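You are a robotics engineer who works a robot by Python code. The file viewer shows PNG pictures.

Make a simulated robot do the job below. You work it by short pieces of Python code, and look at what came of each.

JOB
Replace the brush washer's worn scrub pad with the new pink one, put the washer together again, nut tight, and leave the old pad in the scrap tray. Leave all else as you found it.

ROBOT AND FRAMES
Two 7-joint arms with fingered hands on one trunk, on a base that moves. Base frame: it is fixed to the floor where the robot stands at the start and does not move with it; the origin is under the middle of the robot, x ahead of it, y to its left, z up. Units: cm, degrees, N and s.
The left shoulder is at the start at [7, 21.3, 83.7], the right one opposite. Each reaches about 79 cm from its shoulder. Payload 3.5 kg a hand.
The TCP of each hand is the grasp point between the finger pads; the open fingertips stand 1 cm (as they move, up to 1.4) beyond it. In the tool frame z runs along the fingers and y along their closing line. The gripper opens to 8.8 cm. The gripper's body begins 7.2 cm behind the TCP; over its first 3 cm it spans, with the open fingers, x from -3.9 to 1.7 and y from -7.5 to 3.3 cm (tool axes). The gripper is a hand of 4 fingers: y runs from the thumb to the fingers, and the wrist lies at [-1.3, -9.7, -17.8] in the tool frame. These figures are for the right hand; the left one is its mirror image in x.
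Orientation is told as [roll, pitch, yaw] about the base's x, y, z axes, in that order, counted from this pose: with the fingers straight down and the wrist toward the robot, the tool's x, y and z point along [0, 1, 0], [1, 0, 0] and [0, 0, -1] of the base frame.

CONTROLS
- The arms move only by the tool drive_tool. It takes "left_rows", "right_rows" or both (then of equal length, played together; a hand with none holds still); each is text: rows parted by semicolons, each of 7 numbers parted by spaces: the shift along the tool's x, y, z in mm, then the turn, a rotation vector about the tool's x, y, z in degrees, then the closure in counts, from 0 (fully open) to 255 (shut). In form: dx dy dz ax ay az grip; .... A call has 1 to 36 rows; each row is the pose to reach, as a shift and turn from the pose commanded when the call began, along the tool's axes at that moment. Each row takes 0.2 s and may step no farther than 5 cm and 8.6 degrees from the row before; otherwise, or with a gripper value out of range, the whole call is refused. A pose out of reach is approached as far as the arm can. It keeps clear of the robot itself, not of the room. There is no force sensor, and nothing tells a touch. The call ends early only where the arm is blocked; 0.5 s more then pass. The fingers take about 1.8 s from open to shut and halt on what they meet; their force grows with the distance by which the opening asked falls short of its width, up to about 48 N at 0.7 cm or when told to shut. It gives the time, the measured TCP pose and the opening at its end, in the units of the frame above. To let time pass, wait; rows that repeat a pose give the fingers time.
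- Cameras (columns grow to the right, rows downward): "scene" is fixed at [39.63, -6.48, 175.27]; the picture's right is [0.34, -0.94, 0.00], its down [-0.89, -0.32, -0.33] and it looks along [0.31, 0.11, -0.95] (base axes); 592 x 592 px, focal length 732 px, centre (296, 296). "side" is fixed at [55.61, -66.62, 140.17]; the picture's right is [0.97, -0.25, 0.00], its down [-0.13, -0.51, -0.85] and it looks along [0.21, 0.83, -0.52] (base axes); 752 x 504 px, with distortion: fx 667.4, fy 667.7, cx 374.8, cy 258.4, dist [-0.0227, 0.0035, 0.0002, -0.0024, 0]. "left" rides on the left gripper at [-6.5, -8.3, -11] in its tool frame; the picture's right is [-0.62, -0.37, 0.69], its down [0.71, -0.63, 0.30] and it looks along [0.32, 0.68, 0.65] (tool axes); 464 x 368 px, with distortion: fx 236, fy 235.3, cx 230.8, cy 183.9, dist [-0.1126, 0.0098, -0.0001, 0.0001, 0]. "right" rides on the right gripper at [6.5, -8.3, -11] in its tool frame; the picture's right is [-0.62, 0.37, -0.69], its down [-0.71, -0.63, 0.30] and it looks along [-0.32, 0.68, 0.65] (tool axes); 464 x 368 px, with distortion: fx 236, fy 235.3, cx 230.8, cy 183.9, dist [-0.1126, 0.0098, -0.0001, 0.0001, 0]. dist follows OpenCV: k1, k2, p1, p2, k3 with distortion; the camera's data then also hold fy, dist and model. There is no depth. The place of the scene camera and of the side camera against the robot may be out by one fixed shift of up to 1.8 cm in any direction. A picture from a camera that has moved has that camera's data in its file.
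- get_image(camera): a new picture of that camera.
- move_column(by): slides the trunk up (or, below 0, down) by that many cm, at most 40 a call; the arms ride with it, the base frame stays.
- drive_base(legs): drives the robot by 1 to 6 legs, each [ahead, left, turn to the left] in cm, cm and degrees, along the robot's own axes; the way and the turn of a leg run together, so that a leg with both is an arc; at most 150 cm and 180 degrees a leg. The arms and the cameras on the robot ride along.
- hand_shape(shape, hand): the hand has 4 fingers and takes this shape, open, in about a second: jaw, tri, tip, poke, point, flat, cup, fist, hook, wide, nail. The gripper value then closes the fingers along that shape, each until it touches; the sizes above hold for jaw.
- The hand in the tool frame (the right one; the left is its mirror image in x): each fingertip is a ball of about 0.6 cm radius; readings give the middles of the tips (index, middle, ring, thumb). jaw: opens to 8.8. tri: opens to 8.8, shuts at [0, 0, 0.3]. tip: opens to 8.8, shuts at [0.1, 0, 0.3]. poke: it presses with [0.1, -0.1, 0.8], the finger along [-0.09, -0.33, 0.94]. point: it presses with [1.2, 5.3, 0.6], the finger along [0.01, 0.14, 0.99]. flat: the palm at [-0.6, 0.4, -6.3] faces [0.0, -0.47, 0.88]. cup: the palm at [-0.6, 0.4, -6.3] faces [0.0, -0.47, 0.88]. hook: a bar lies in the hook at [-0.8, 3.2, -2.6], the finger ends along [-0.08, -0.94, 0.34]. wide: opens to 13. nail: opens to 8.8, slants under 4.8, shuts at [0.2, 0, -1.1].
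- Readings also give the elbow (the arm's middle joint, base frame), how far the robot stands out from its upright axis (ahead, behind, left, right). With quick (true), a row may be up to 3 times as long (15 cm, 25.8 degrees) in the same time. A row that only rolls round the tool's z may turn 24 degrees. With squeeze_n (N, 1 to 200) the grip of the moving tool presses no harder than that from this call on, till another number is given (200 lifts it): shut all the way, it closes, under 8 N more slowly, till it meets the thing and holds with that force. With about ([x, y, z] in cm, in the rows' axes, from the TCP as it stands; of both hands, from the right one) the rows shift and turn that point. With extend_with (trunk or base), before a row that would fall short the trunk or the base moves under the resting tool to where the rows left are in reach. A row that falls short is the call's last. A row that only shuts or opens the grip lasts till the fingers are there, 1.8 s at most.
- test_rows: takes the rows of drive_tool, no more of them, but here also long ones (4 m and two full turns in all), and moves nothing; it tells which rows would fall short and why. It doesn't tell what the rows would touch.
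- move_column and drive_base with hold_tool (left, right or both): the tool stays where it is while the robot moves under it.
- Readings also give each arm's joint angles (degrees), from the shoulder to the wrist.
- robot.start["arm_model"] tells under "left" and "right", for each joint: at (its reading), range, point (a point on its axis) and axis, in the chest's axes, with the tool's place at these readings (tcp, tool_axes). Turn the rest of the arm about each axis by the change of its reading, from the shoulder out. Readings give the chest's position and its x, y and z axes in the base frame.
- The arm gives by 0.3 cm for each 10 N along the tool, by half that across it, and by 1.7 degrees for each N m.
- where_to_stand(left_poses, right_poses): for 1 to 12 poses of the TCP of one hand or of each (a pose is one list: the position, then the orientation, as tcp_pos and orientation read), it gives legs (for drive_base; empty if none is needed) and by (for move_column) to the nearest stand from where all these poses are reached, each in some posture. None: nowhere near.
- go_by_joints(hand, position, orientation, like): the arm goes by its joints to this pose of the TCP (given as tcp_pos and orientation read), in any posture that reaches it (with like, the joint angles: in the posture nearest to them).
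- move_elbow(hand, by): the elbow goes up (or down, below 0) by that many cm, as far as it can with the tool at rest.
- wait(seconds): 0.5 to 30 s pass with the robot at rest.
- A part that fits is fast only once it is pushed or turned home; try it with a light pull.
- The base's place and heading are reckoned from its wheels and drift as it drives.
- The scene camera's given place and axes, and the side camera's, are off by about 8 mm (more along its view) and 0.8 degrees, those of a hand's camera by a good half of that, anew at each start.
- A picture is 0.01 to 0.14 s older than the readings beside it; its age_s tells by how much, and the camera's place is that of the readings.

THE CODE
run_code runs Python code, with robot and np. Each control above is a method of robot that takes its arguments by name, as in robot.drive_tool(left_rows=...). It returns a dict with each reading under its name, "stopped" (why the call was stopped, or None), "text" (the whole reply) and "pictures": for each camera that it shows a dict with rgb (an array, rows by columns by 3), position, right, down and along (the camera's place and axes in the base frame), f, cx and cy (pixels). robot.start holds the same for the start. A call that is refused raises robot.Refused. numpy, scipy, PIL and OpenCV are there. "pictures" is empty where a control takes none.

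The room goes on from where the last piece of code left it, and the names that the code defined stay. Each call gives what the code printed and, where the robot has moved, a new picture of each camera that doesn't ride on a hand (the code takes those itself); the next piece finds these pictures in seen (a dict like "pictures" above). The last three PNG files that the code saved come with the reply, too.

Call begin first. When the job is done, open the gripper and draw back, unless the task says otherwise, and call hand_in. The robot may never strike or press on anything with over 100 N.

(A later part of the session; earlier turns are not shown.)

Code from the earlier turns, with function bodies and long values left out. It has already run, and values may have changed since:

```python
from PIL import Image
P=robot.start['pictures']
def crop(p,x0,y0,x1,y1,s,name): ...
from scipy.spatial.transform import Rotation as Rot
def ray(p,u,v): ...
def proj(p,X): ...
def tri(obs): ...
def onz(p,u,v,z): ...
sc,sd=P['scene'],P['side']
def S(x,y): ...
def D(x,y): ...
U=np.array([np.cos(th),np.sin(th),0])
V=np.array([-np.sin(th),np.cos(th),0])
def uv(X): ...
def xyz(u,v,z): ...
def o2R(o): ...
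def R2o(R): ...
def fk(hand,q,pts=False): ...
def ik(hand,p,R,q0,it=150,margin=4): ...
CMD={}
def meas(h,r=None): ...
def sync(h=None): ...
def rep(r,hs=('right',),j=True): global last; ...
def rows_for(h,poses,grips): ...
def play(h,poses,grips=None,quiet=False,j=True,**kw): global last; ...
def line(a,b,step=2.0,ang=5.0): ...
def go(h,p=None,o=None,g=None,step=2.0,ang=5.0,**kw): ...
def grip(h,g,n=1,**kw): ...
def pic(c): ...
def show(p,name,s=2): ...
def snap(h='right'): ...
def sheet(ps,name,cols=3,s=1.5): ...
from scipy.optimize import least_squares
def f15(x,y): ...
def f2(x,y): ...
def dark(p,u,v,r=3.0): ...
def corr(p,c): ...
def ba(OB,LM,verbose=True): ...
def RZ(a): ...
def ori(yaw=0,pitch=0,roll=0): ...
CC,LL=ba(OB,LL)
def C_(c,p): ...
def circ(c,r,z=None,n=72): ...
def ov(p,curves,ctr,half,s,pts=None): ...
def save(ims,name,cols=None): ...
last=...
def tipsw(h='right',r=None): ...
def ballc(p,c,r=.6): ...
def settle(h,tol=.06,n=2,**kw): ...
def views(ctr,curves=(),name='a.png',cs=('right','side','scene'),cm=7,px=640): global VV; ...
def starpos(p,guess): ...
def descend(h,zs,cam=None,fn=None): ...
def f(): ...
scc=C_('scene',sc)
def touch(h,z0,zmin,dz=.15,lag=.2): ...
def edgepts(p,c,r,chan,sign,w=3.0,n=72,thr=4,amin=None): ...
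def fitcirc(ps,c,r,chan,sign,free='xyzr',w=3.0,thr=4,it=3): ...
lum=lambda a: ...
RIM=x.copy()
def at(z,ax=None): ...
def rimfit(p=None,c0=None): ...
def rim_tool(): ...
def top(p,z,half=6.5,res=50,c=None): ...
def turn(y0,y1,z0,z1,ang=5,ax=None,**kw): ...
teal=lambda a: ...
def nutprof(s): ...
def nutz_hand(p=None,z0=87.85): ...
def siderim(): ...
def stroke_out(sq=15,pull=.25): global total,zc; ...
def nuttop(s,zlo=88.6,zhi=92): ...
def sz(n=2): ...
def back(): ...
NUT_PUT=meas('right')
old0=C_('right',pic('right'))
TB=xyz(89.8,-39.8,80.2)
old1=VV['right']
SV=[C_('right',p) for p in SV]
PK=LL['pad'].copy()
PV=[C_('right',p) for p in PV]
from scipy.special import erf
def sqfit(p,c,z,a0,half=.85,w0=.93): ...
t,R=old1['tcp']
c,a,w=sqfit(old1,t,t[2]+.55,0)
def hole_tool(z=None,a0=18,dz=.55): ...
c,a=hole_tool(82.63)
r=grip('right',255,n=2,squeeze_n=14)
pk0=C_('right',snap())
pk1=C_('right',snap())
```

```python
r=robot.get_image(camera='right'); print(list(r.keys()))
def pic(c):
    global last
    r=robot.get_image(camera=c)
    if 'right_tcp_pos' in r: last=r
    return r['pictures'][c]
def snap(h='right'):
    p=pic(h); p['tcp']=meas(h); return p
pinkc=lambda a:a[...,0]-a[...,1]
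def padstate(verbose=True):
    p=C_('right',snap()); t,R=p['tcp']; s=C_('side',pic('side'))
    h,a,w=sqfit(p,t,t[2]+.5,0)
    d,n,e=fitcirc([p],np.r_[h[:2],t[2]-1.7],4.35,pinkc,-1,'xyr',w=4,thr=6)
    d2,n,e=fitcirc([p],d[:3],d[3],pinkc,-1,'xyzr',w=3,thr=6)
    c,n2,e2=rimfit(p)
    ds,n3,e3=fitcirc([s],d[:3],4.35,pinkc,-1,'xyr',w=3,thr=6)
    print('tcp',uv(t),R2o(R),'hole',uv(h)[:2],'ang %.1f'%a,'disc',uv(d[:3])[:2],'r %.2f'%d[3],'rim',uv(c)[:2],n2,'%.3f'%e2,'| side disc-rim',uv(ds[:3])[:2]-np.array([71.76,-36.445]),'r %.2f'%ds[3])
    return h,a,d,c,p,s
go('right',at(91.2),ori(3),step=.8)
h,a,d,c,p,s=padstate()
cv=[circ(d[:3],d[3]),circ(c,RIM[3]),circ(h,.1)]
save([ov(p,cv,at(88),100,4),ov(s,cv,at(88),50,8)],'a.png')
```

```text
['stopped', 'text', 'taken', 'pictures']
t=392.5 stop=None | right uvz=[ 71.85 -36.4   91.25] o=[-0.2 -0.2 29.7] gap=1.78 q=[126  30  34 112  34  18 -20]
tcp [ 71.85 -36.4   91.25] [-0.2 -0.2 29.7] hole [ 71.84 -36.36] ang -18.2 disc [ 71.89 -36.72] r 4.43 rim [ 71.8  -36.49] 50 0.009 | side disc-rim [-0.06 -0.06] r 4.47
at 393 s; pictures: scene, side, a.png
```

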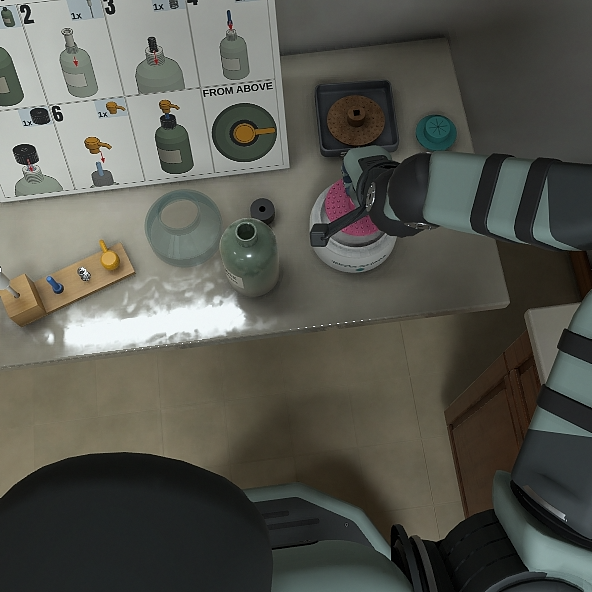

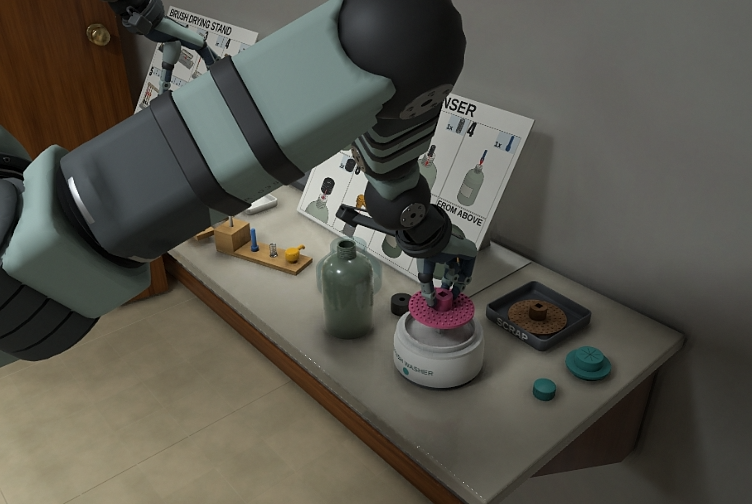

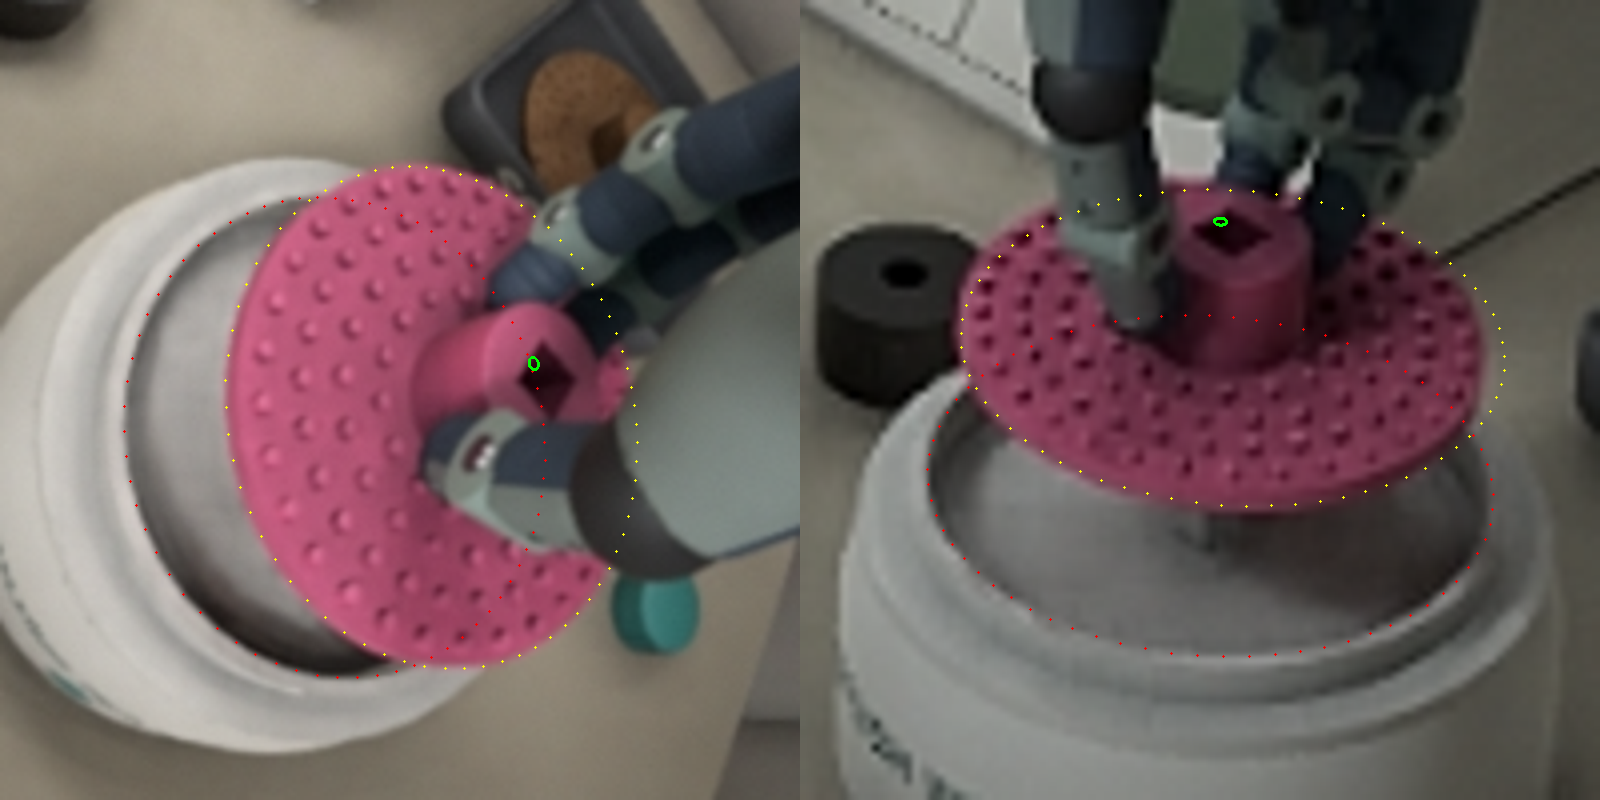

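```python
def Bm(p): return np.array([p['right'],p['down'],p['along']],float).T
_t,_R=meas('right',robot.start); BT=_R.T@Bm(P['right']); CT=_R.T@(P['right']['position']-_t); print(BT.T,CT)
BTc=BT@Rot.from_rotvec(np.radians(CC['right'][3:])).as_matrix(); CTc=CT+BT@CC['right'][:3]
def toolof(p):  # p corrected picture
    R=Bm(p)@BTc.T; return p['position']-R@CTc,R
def holefit(p,dz=.5,a0=None):
    t,R=toolof(p); g=t+R@np.array([-.1,-.2,-dz]); best=None
    for _ in range(2): g,a,w=sqfit(p,g,g[2],R2o(R)[2]-27.1-2 if a0 is None else a0)
    return g,a,w
def cylfit(p,c,r,h,chan,sign,free='xy',w=3.,thr=6,it=3):
    # silhouette of an upright cylinder, top centre c, height h
    x=np.r_[c,r]; idx=['xyzr'.index(k) for k in free]
    for _ in range(it):
        dd=p['position']-x[:3]; dd[2]=0; dd/=np.linalg.norm(dd); E=[]
        for zz,sg in ((0,-1),(-h,1)):
            e=edgepts(p,x[:3]+[0,0,zz],x[3],chan,sign,w=w,thr=thr,n=120)
            if not len(e): continue
            X=np.array([onz(p,*a,x[2]+zz) for a in e]); k=(((X-x[:3])[:,:2]@dd[:2])/x[3]-x[3]/np.linalg.norm((p['position']-x[:3])[:2]))*sg>.15
            if k.sum(): E.append((zz,np.array([ray(p,*a)[1] for a in e[k]]),e[k]))
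        def res(y):
            xx=x.copy(); xx[idx]=y; o=[]
            for zz,d,_e in E:
                X=p['position']+d*((xx[2]+zz-p['position'][2])/d[:,2])[:,None]; o.append(np.linalg.norm(X[:,:2]-xx[:2],axis=1)-xx[3])
            return np.concatenate(o)
        s=least_squares(res,x[idx],loss='cauchy',f_scale=.02); x[idx]=s.x
    return x,len(s.fun),np.median(np.abs(s.fun))
for nm,q in (('on counter',pk0),('air',pk1),('now',p)):
    t,R=toolof(q); g,a,w=holefit(q); x,n,e=cylfit(q,np.r_[g[:2],t[2]-1.55],4.35,.4,pinkc,-1,'xyr')
    print(nm,uv(t),'hole',R.T@(g-t),'rel ang %.1f w %.3f'%(a-(R2o(R)[2]-27.1),w),'disc',R.T@(x[:3]-t),'r %.3f'%x[3],n,'%.3f'%e)
for nm,q in (('old on shaft',old0),('now',p)):
    t,R=toolof(q); c,n,e=rimfit(q); print(nm,uv(t),'rim in tool',R.T@(np.r_[c[:2],t[2]]-t),n,e)
q=C_('side',sd); x,n,e=cylfit(q,at(80.6,PK),4.35,.4,pinkc,-1,'xyr'); print('side on counter',uv(x[:3]),x[3],n,e)
x,n,e=cylfit(s,at(toolof(p)[0][2]-1.55),x[3],.4,pinkc,-1,'xy'); print('side now',uv(x[:3]),x[3],n,e)
```

```text
[[-0.62  0.37 -0.69]
 [-0.72 -0.63  0.3 ]
 [-0.32  0.68  0.65]] [  6.42  -8.43 -11.09]
on counter [ 68.42 -49.65  82.15] hole [-0.27 -0.12 -0.5 ] rel ang -0.7 w 0.948 disc [-0.36 -0.01  1.55] r 4.366 74 0.012
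air [ 72.03 -36.28  93.68] hole [-0.34 -0.15 -0.5 ] rel ang -2.0 w 0.922 disc [-0.34 -0.06  1.55] r 4.349 77 0.026
now [ 71.93 -36.37  91.31] hole [-0.34 -0.15 -0.5 ] rel ang -2.1 w 0.928 disc [-0.34 -0.06  1.55] r 4.360 77 0.025
old on shaft [ 71.97 -36.2   87.22] rim in tool [-0.16 -0.17  0.  ] 52 0.005696538087797354
now [ 71.93 -36.37  91.31] rim in tool [-0.11 -0.14 -0.  ] 50 0.009081757694127557
side on counter [ 68.61 -49.81  80.6 ] 4.267622798398793 109 0.016356328139911724
side now [ 71.76 -36.58  89.76] 4.267622798398793 94 0.04564321243071978
at 393 s; pictures: none, as the robot has not moved
```

```python
SRIM=xyz(71.76,-36.445,0)
def latdir(p,X): d=np.array(X)-p['position']; d[2]=0; d/=np.linalg.norm(d); return np.array([-d[1],d[0],0])
def padoff(show=False):
    p=C_('right',pic('right')); s=C_('side',pic('side')); t,R=toolof(p)
    g,a,w=holefit(p); x,n,e=cylfit(p,np.r_[g[:2],t[2]-1.55],4.35,.4,pinkc,-1,'xyr'); c,n2,e2=rimfit(p)
    xs,n3,e3=cylfit(s,at(t[2]-1.55),4.27,.4,pinkc,-1,'xy')
    lh,ls=latdir(p,t),latdir(s,t)
    dh=lh@(x[:3]-c); ds=ls@(xs[:3]-SRIM)
    o=np.linalg.solve(np.array([lh[:2],ls[:2]]),[dh,ds]); o=np.r_[o,0]
    print('z %.2f'%t[2],'lat hand disc %.3f hole %.3f side %.3f'%(dh,lh@(g-c),ds),'-> off uv',uv(o)[:2],'hole ang %.1f'%a,'hole in tool',R.T@(g-t),'disc',(R.T@(x[:3]-t))[:2])
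    return o
o=padoff(); go('right',CMD['right'][0]-o); o=padoff()
if np.linalg.norm(o)>.05: go('right',CMD['right'][0]-o*.8); o=padoff()
for z in (90.7,90.3,89.9):
    descend('right',[z]); o=padoff()
views(at(88),cm=7,cs=('right','side'),px=800)
```

```text
z 91.31 lat hand disc -0.146 hole -0.207 side -0.095 -> off uv [-0.03 -0.15] hole ang 0.1 hole in tool [-0.34 -0.16 -0.5 ] disc [-0.33 -0.06]
t=393.2 stop=None | right uvz=[ 71.84 -36.36  91.22] o=[-0.2 -0.2 29.6] gap=1.78 q=[126  29  35 112  35  18 -20]
z 91.30 lat hand disc 0.021 hole -0.039 side -0.004 -> off uv [0.02 0.01] hole ang 0.3 hole in tool [-0.34 -0.16 -0.5 ] disc [-0.33 -0.06]
cmd 90.70 [ 71.95 -36.17  90.56] [-0.2, -0.1, 29.6] 1.83 [ 0.74  1.36  0.3  -0.69  1.59  0.33  0.   -1.74  0.23] 
z 90.76 lat hand disc 0.018 hole 0.306 side -0.026 -> off uv [ 0.04 -0.  ] hole ang -19.6 hole in tool [ 0.02 -0.11 -0.5 ] disc [-0.38 -0.03]
cmd 90.30 [ 71.92 -36.24  90.2 ] [-0.2, -0.1, 29.7] 1.83 [ 0.74  1.36  0.3  -0.69  1.59  0.33  0.   -1.74  0.23] 
z 90.38 lat hand disc -0.060 hole -0.063 side -0.042 -> off uv [-0.01 -0.06] hole ang 3.0 hole in tool [-0.36 -0.12 -0.5 ] disc [-0.4  -0.05]
cmd 89.90 [ 71.97 -36.26  89.9 ] [-0.2, -0.2, 29.7] 1.83 [ 0.74  1.36  0.3  -0.69  1.59  0.33  0.   -1.74  0.23] 
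z 89.90 lat hand disc 0.003 hole -0.014 side 0.014 -> off uv [-0.01  0.01] hole ang 3.1 hole in tool [-0.37 -0.12 -0.5 ] disc [-0.39 -0.05]
at 396 s; pictures: scene, side, a.png
```

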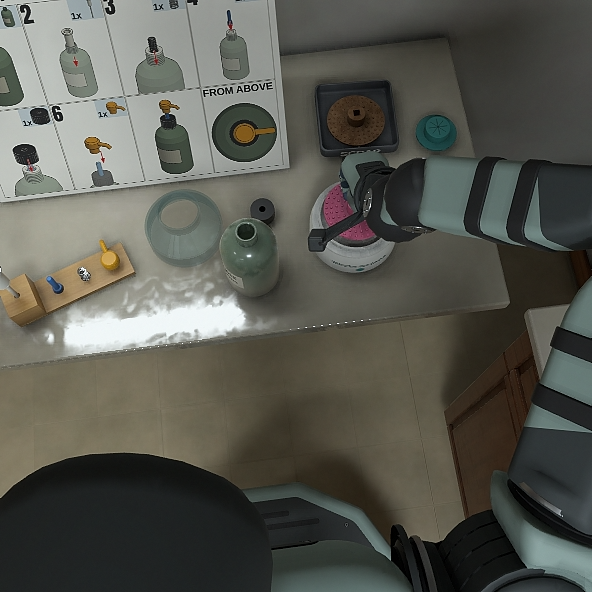

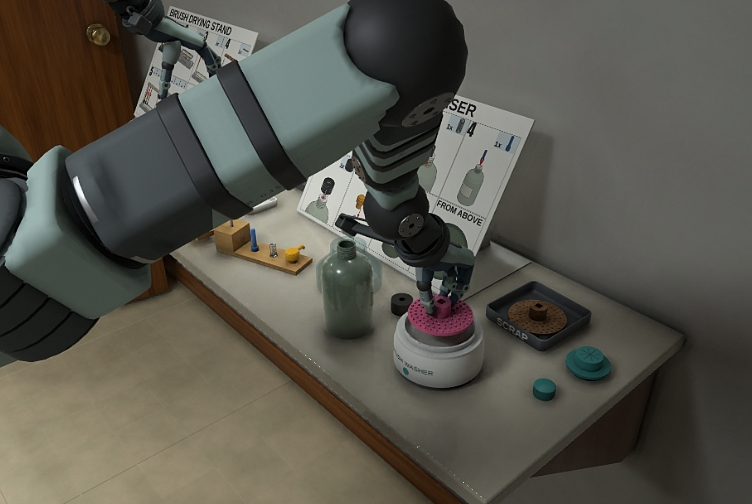

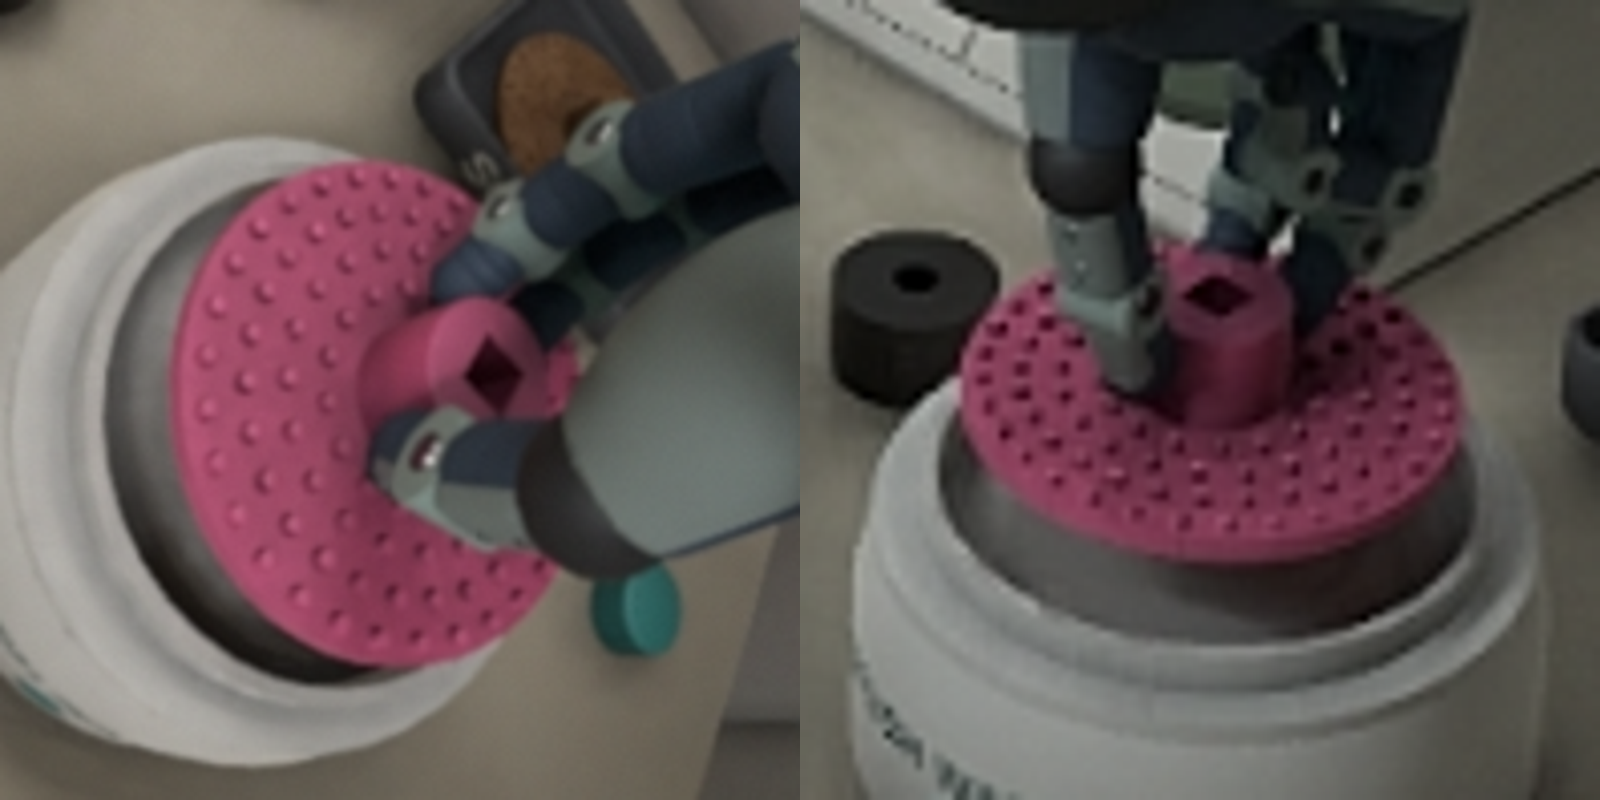

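```python
go('right',None,ori(1.5)); o=padoff()
z=89.9
while z>87.0:
    z-=.2; p_=CMD['right'][0].copy(); p_[2]=z; r=go('right',p_,quiet=True)
    zz=np.mean([meas('right')[0][2],toolof(C_('right',pic('right')))[0][2]-.06]); print('cmd %.2f z %.2f lag %.2f'%(z,zz,zz-z),r['right_orientation'],r['right_finger_gap'])
    if zz-z>.22 or r['stopped']: break
views(at(87),cm=6,cs=('right','side'),px=800)
```

```text
t=396.3 stop=None | right uvz=[ 71.99 -36.22  89.92] o=[-0.2 -0.1 28.2] gap=1.83 q=[124  28  34 111  35  20 -18]
z 89.98 lat hand disc 0.027 hole 0.018 side 0.033 -> off uv [-0.01  0.04] hole ang 1.3 hole in tool [-0.36 -0.12 -0.5 ] disc [-0.39 -0.05]
cmd 89.70 z 89.71 lag 0.01 [-0.2, -0.1, 28.2] 1.83
cmd 89.50 z 89.50 lag 0.00 [-0.2, -0.1, 28.2] 1.83
cmd 89.30 z 89.40 lag 0.10 [-0.2, -0.1, 28.2] 1.83
cmd 89.10 z 89.15 lag 0.05 [-0.2, -0.1, 28.2] 1.83
cmd 88.90 z 88.92 lag 0.02 [-0.2, -0.1, 28.2] 1.83
cmd 88.70 z 88.70 lag -0.00 [-0.2, -0.1, 28.2] 1.83
cmd 88.50 z 88.52 lag 0.02 [-0.2, -0.1, 28.2] 1.68
cmd 88.30 z 88.17 lag -0.13 [-0.2, -0.1, 28.2] 1.81
cmd 88.10 z 88.04 lag -0.06 [-0.2, -0.1, 28.2] 1.81
cmd 87.90 z 87.91 lag 0.01 [-0.2, -0.1, 28.1] 1.81
cmd 87.70 z 87.74 lag 0.04 [-0.2, -0.1, 28.2] 1.81
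cmd 87.50 z 87.49 lag -0.01 [-0.2, -0.1, 28.2] 1.81
cmd 87.30 z 87.31 lag 0.01 [-0.2, -0.1, 28.2] 1.81
cmd 87.10 z 87.23 lag 0.13 [-0.2, -0.2, 28.2] 1.76
cmd 86.90 z 87.19 lag 0.29 [-0.2, -0.3, 28.2] 1.85
at 405 s; pictures: scene, side, a.png
```

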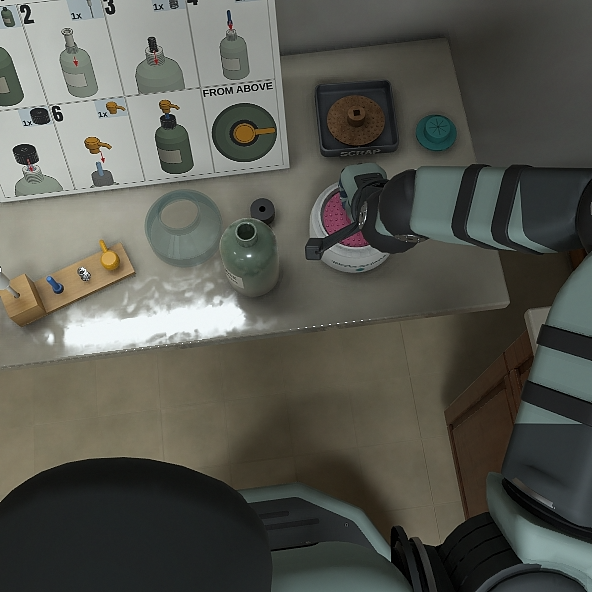

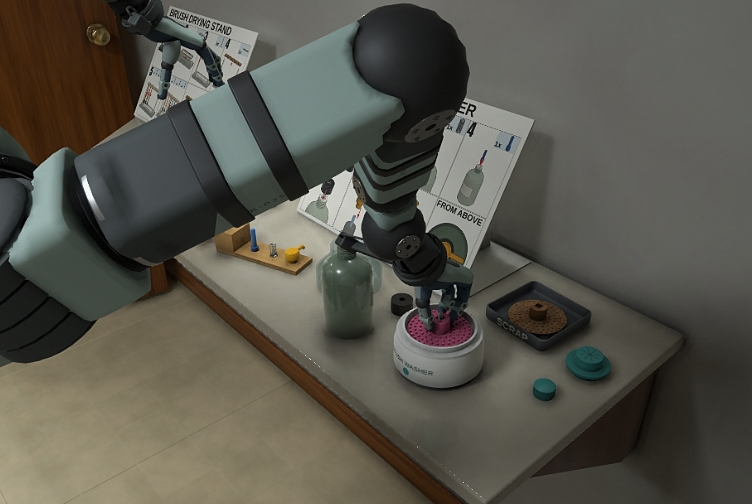

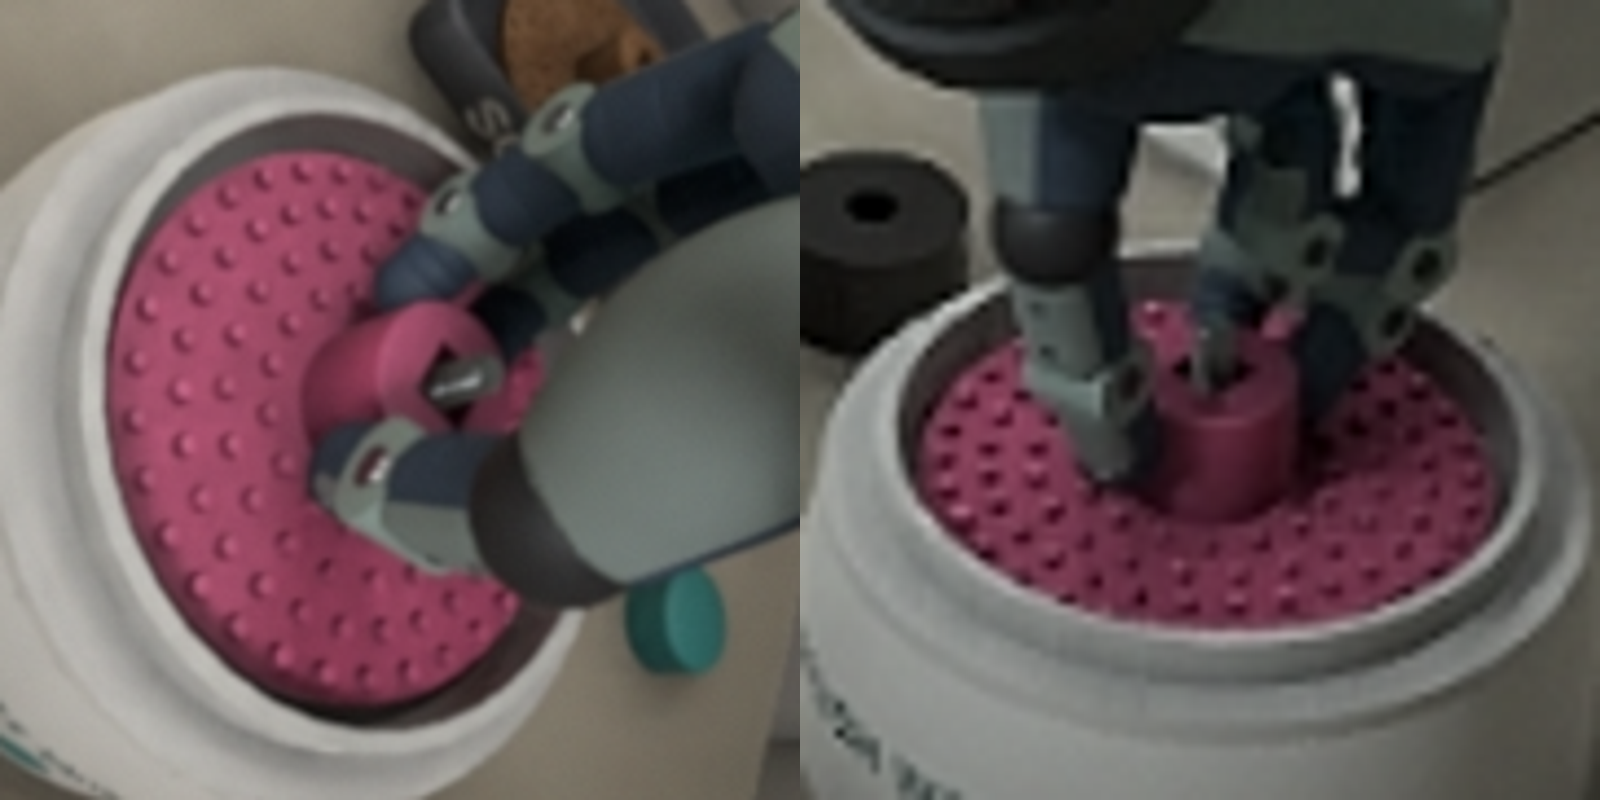

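```python
descend('right',[87.2]); PADCMD=CMD['right']; grip('right',135,n=2)
go('right',CMD['right'][0]+[0,0,4.8],step=1)
views(at(87),[circ(at(87.75),1.28),circ(at(85.75),1.28)],cm=6,cs=('right','side'),px=800,name='b.png')
NP=NUT_PUT[0].copy()
go('right',at(92,NP),ori(0)); go('right',at(83.5,NP),step=1.5)
p=C_('right',pic('right')); t,R=toolof(p)
x,n,e=cylfit(p,at(81.7,NP),1.42,1.5,teal,-1,'xy',w=5); print(uv(x[:3]),n,e,uv(t),uv(NP))
s=C_('side',pic('side')); xs,n,e=cylfit(s,at(81.7,NP),1.42,1.5,teal,-1,'xy',w=4); print(uv(xs[:3]),n,e)
save([ov(q,[circ(y[:3],1.42),circ(y[:3]-[0,0,1.5],1.42)],at(81,NP),hf,600/2/hf) for q,y,hf in ((p,x,50),(s,xs,30))],'a.png')
```

```text
cmd 87.20 [ 71.89 -36.09  87.15] [-0.1, -0.1, 28.3] 1.84 [ 0.78  1.29  0.21 -0.78  1.49  0.28  0.   -1.58  0.25] 
t=406.7 stop=None | right uvz=[ 71.87 -36.04  87.12] o=[-0.1 -0.1 28.3] gap=4.02 q=[120  27  33 110  32  23 -18]
t=408.1 stop=None | right uvz=[ 71.86 -36.22  92.  ] o=[-0.1 -0.1 28.3] gap=4.02 q=[128  28  34 112  36  17 -17]
t=410.7 stop=None | right uvz=[ 77.64 -49.97  92.04] o=[-0.2  0.1 26.7] gap=4.02 q=[127  40  26  93  25   3 -39]
t=412.3 stop=None | right uvz=[ 77.69 -49.97  83.45] o=[-0.2  0.1 26.7] gap=4.02 q=[112  39  27  87  17   9 -41]
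Traceback (most recent call last):
  File "code44", line 8, in <module>
    x,n,e=cylfit(p,at(81.7,NP),1.42,1.5,teal,-1,'xy',w=5); print(uv(x[:3]),n,e,uv(t),uv(NP))
          ~~~~~~^^^^^^^^^^^^^^^^^^^^^^^^^^^^^^^^^^^^^^^^^
  File "code41", line 26, in cylfit
    s=least_squares(res,x[idx],loss='cauchy',f_scale=.02); x[idx]=s.x
  File "code41", line 25, in res
    return np.concatenate(o)
           ~~~~~~~~~~~~~~^^^
ValueError: need at least one array to concatenate
at 412 s; pictures: scene, side, b.png
```

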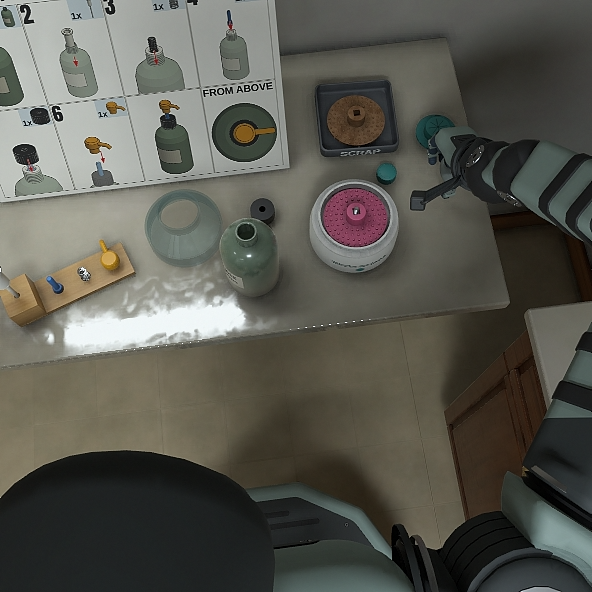

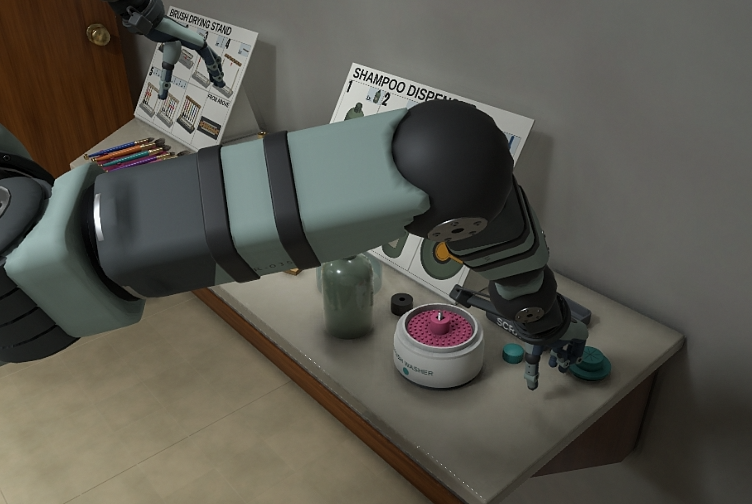

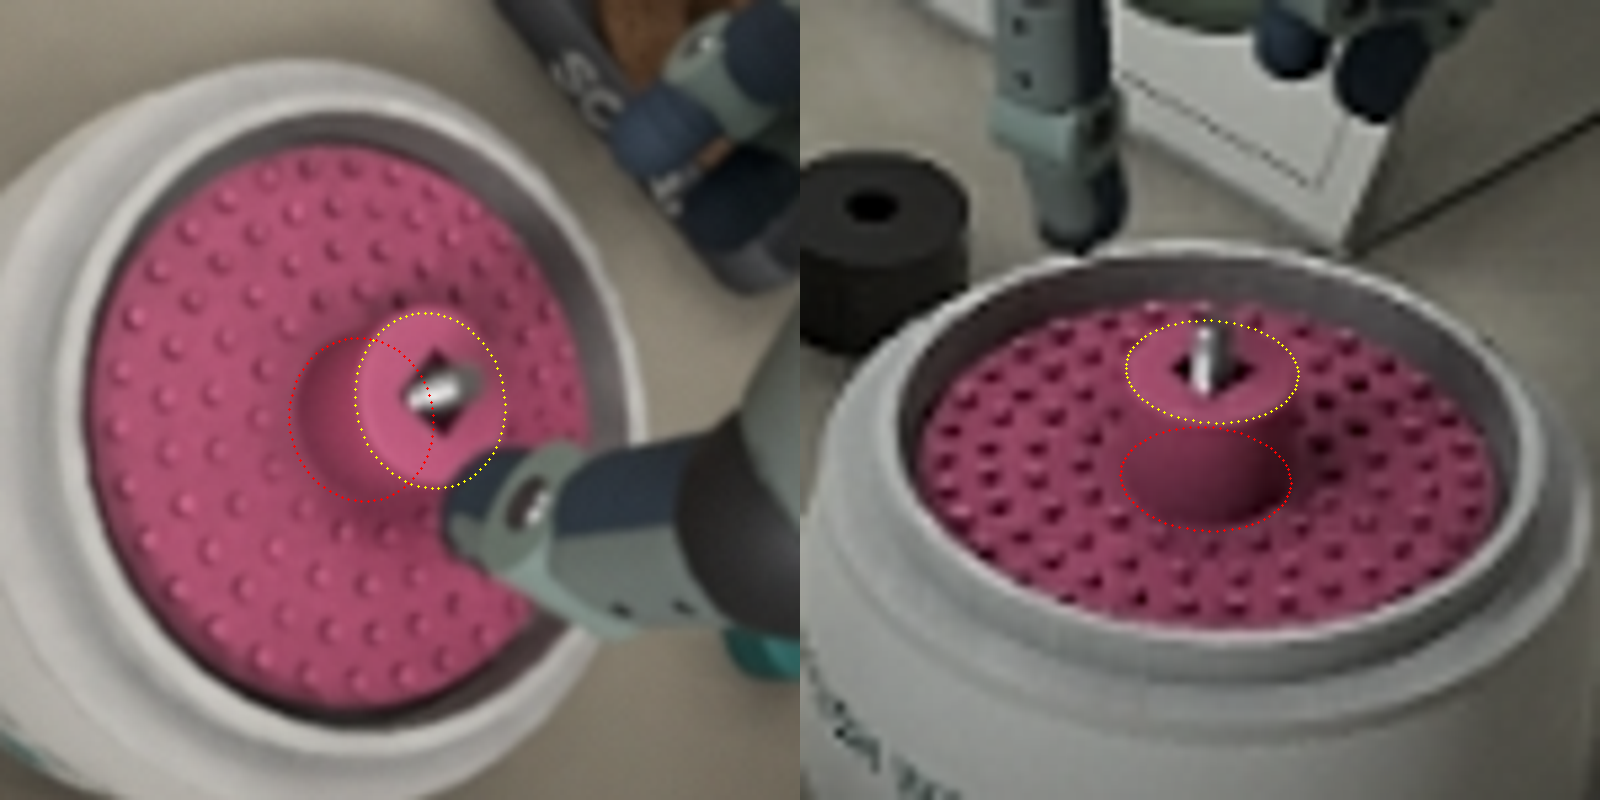

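```python
s_now=C_('side',pic('side')); sc_now=C_('scene',pic('scene')); p_now=C_('right',pic('right'))
X,err=tri([(sc_now,386.5,171),(s_now,513,350)]); print('nut now',uv(X),err,'was',uv(NP))
ctr=xyz(80,-46,81)
save([ov(VV['side'],[circ(at(81.7,NP),1.42)],ctr,90,3.5),ov(s_now,[circ(at(81.7,NP),1.42)],ctr,90,3.5),ov(sc_now,[circ(at(81.7,NP),1.42)],ctr,90,3.5)],'a.png')
show(p_now,'b.png')
print(siderim(),last['right_fingertips'])
```

```text
nut now [ 80.35 -42.74  81.48] [0.07 0.07] was [ 77.66 -49.97  81.07]
[ 71.75 -36.45] [[0.8, 2.64, 0.36], [-0.67, 2.67, 0.32], [-2.12, -0.66, -4.72], [-0.03, -2.85, 0.3]]
at 412 s; pictures: a.png, b.png
```

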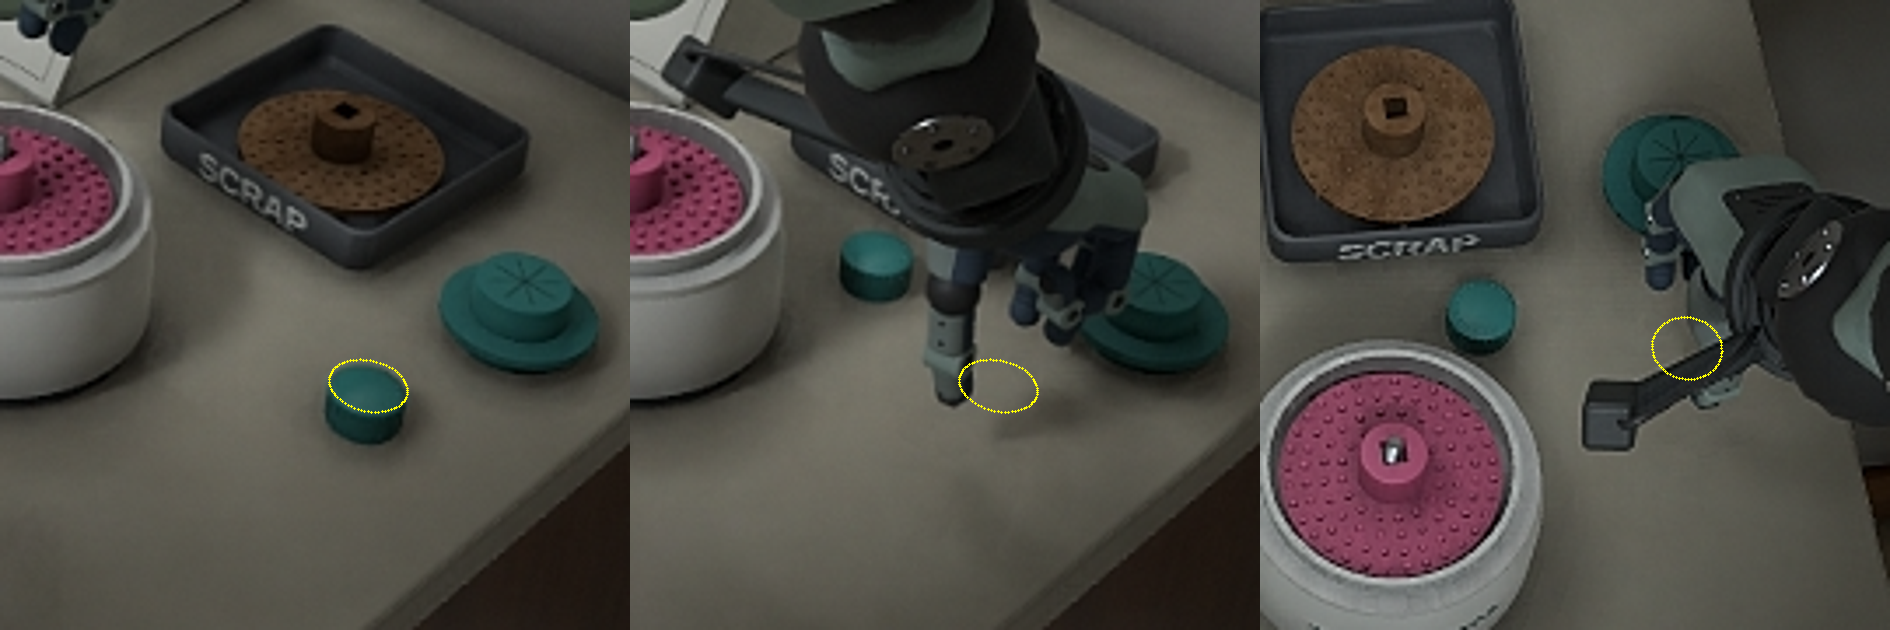

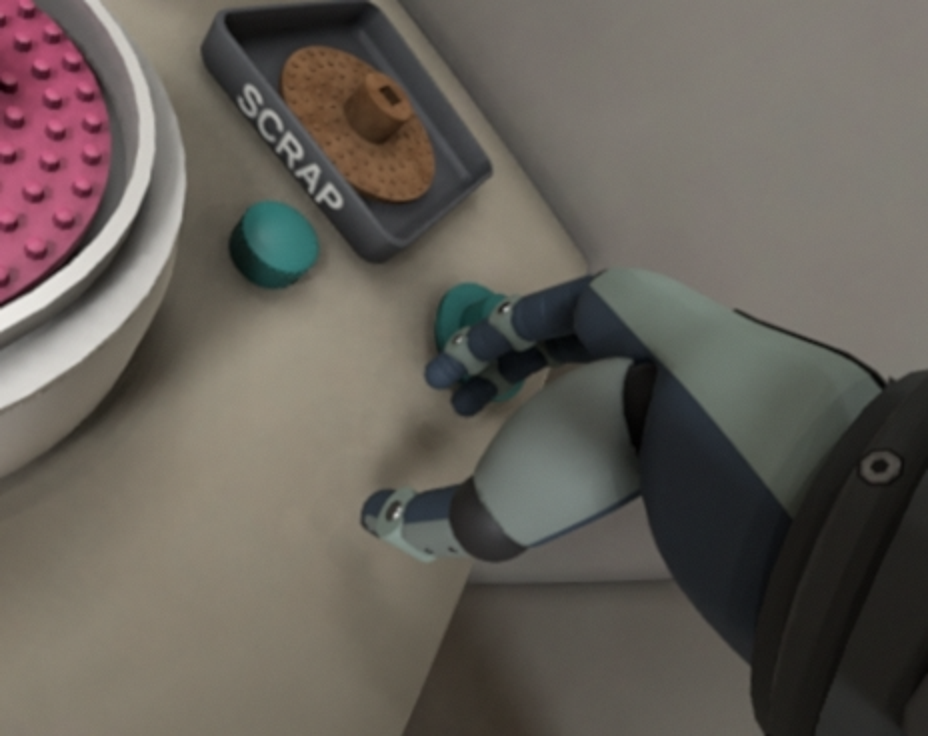

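```python
NP=X.copy()
print(robot.test_rows(right_rows=rows_for('right',[(at(90,CMD['right'][0]),ori(0)),(at(90,NP),ori(70)),(at(81.1,NP),ori(70))],[135]*3))['text'])
go('right',at(89,CMD['right'][0]),step=1.5); go('right',None,ori(70),ang=7); go('right',at(89,NP),step=1.5); go('right',at(84.5,NP),step=1,g=140)
p=C_('right',pic('right')); t,R=toolof(p); s=C_('side',pic('side'))
ims=[]
for q,hf in ((p,70),(s,40),(C_('scene',pic('scene')),40)):
    try:
        x,n,e=cylfit(q,at(81.65,NP),1.42,1.47,teal,-1,'xy',w=5); print(uv(x[:3]),n,e)
    except Exception as ex: print('no fit'); x=at(81.65,NP)
    ims.append(ov(q,[circ(x[:3],1.42),circ(x[:3]-[0,0,1.47],1.42)],at(82,NP),hf,640/2/hf))
save(ims,'a.png'); print(uv(t))
```

```text
every row is in reach
right fingertips at the last pose, as now bent (base frame): [[89.9, 1.1, 80.7], [91.4, 1.3, 80.8], [93.2, -1.8, 85.8], [91.3, -4.2, 80.8]]
t=413.7 stop=None | right uvz=[ 77.61 -49.86  89.07] o=[-0.2  0.1 26.7] gap=4.02 q=[122  40  26  91  23   5 -40]
t=416.3 stop=None | right uvz=[ 77.74 -49.97  88.97] o=[-0.1  0.3 96.7] gap=4.02 q=[107  36  21  56 -11 -55 -89]
t=418.0 stop=None | right uvz=[ 80.45 -42.62  89.04] o=[ 0.   0.3 96.7] gap=4.02 q=[105  28  25  55  -9 -51 -84]
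t=419.3 stop=None | right uvz=[ 80.36 -42.7   84.47] o=[ 0.   0.3 96.7] gap=3.93 q=[ 98  27  26  49 -11 -50 -84]
[ 80.6  -41.85  81.65] 88 0.017120745585625596
[ 80.44 -42.08  81.65] 84 0.047659658844198094
[ 80.54 -41.96  81.65] 68 0.019693334539476748
[ 80.36 -42.39  84.59]
at 419 s; pictures: scene, side, a.png
```

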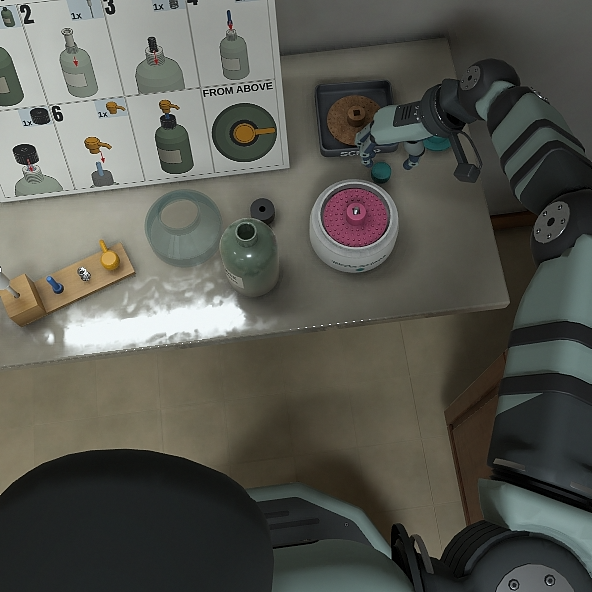

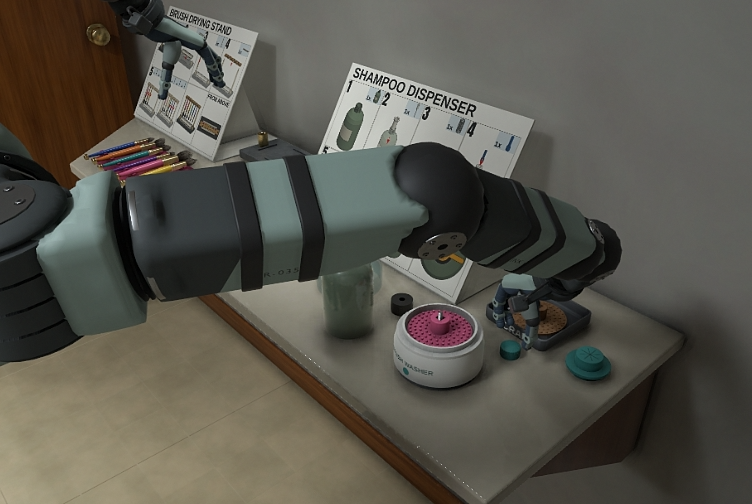

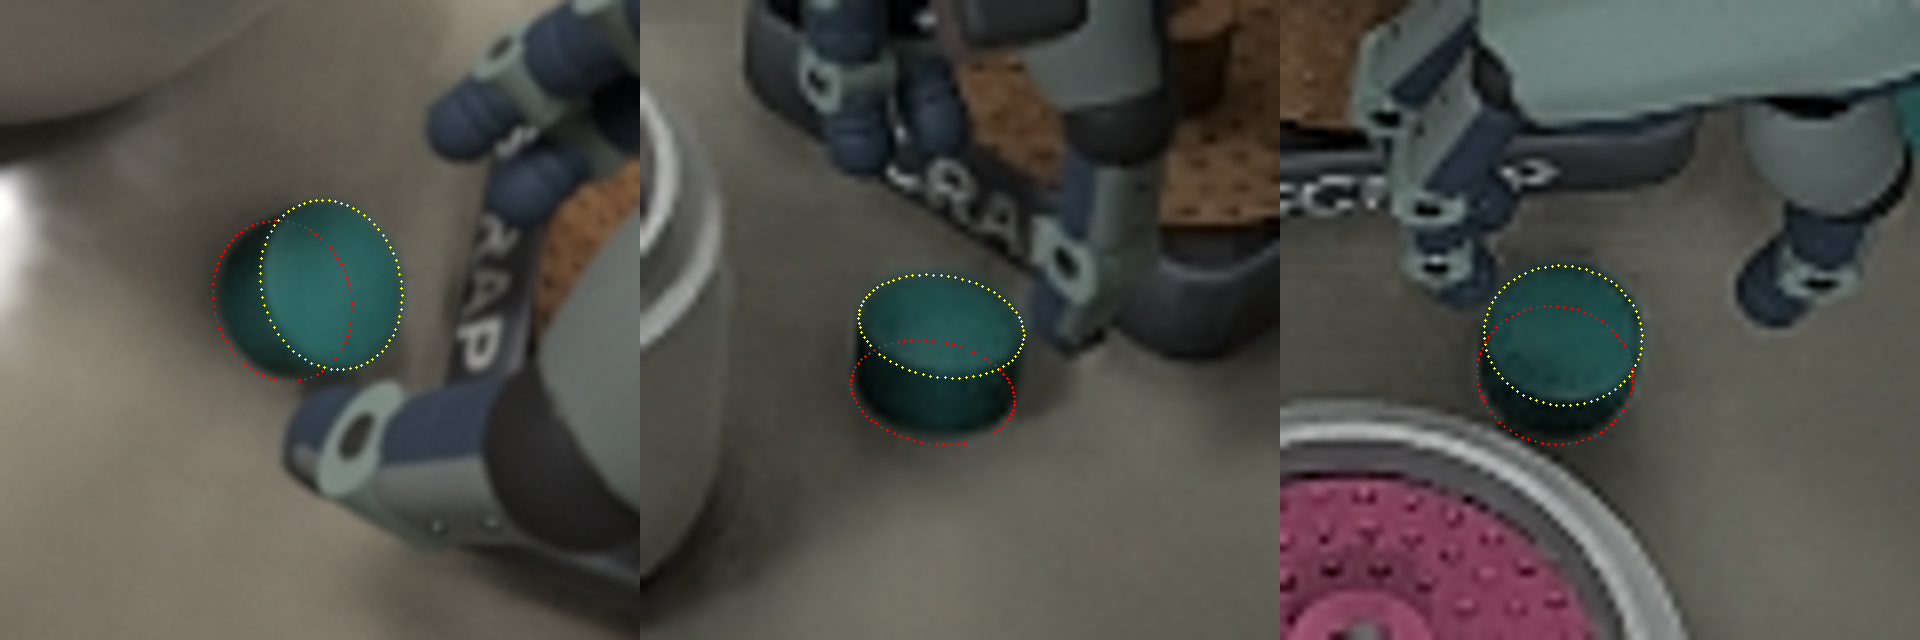

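```python
def nutloc(c='scene',g=None):
    x,n,e=cylfit(C_(c,pic(c)),at(81.65,NP if g is None else g),1.42,1.47,teal,-1,'xy',w=5); return x[:3]
NP=xyz(80.55,-41.95,81.65)
a=nutloc(); last=robot.wait(seconds=2); b=nutloc(); print(uv(a),uv(b))
if np.linalg.norm(a-b)<.05:
    NP=b; sync('right'); R=ori(70)
    go('right',at(83.2,NP)+R@np.array([0,.12,0]),R,step=.6)
    p=C_('right',pic('right')); t,R=toolof(p); x=nutloc('right'); print('nut in tool',R.T@(x-t),uv(nutloc()))
    views(at(82,NP),[circ(at(81.65,NP),1.42)],cm=5)
```

```text
[ 80.54 -41.96  81.65] [ 80.54 -41.95  81.65]
t=422.3 stop=None | right uvz=[ 80.7  -41.84  83.15] o=[-0.1 -0.3 97.1] gap=3.93 q=[ 94  26  28  46 -12 -50 -84]
nut in tool [-0.08 -0.4   1.57] [ 80.54 -41.97  81.65]
at 422 s; pictures: scene, side, a.png
```

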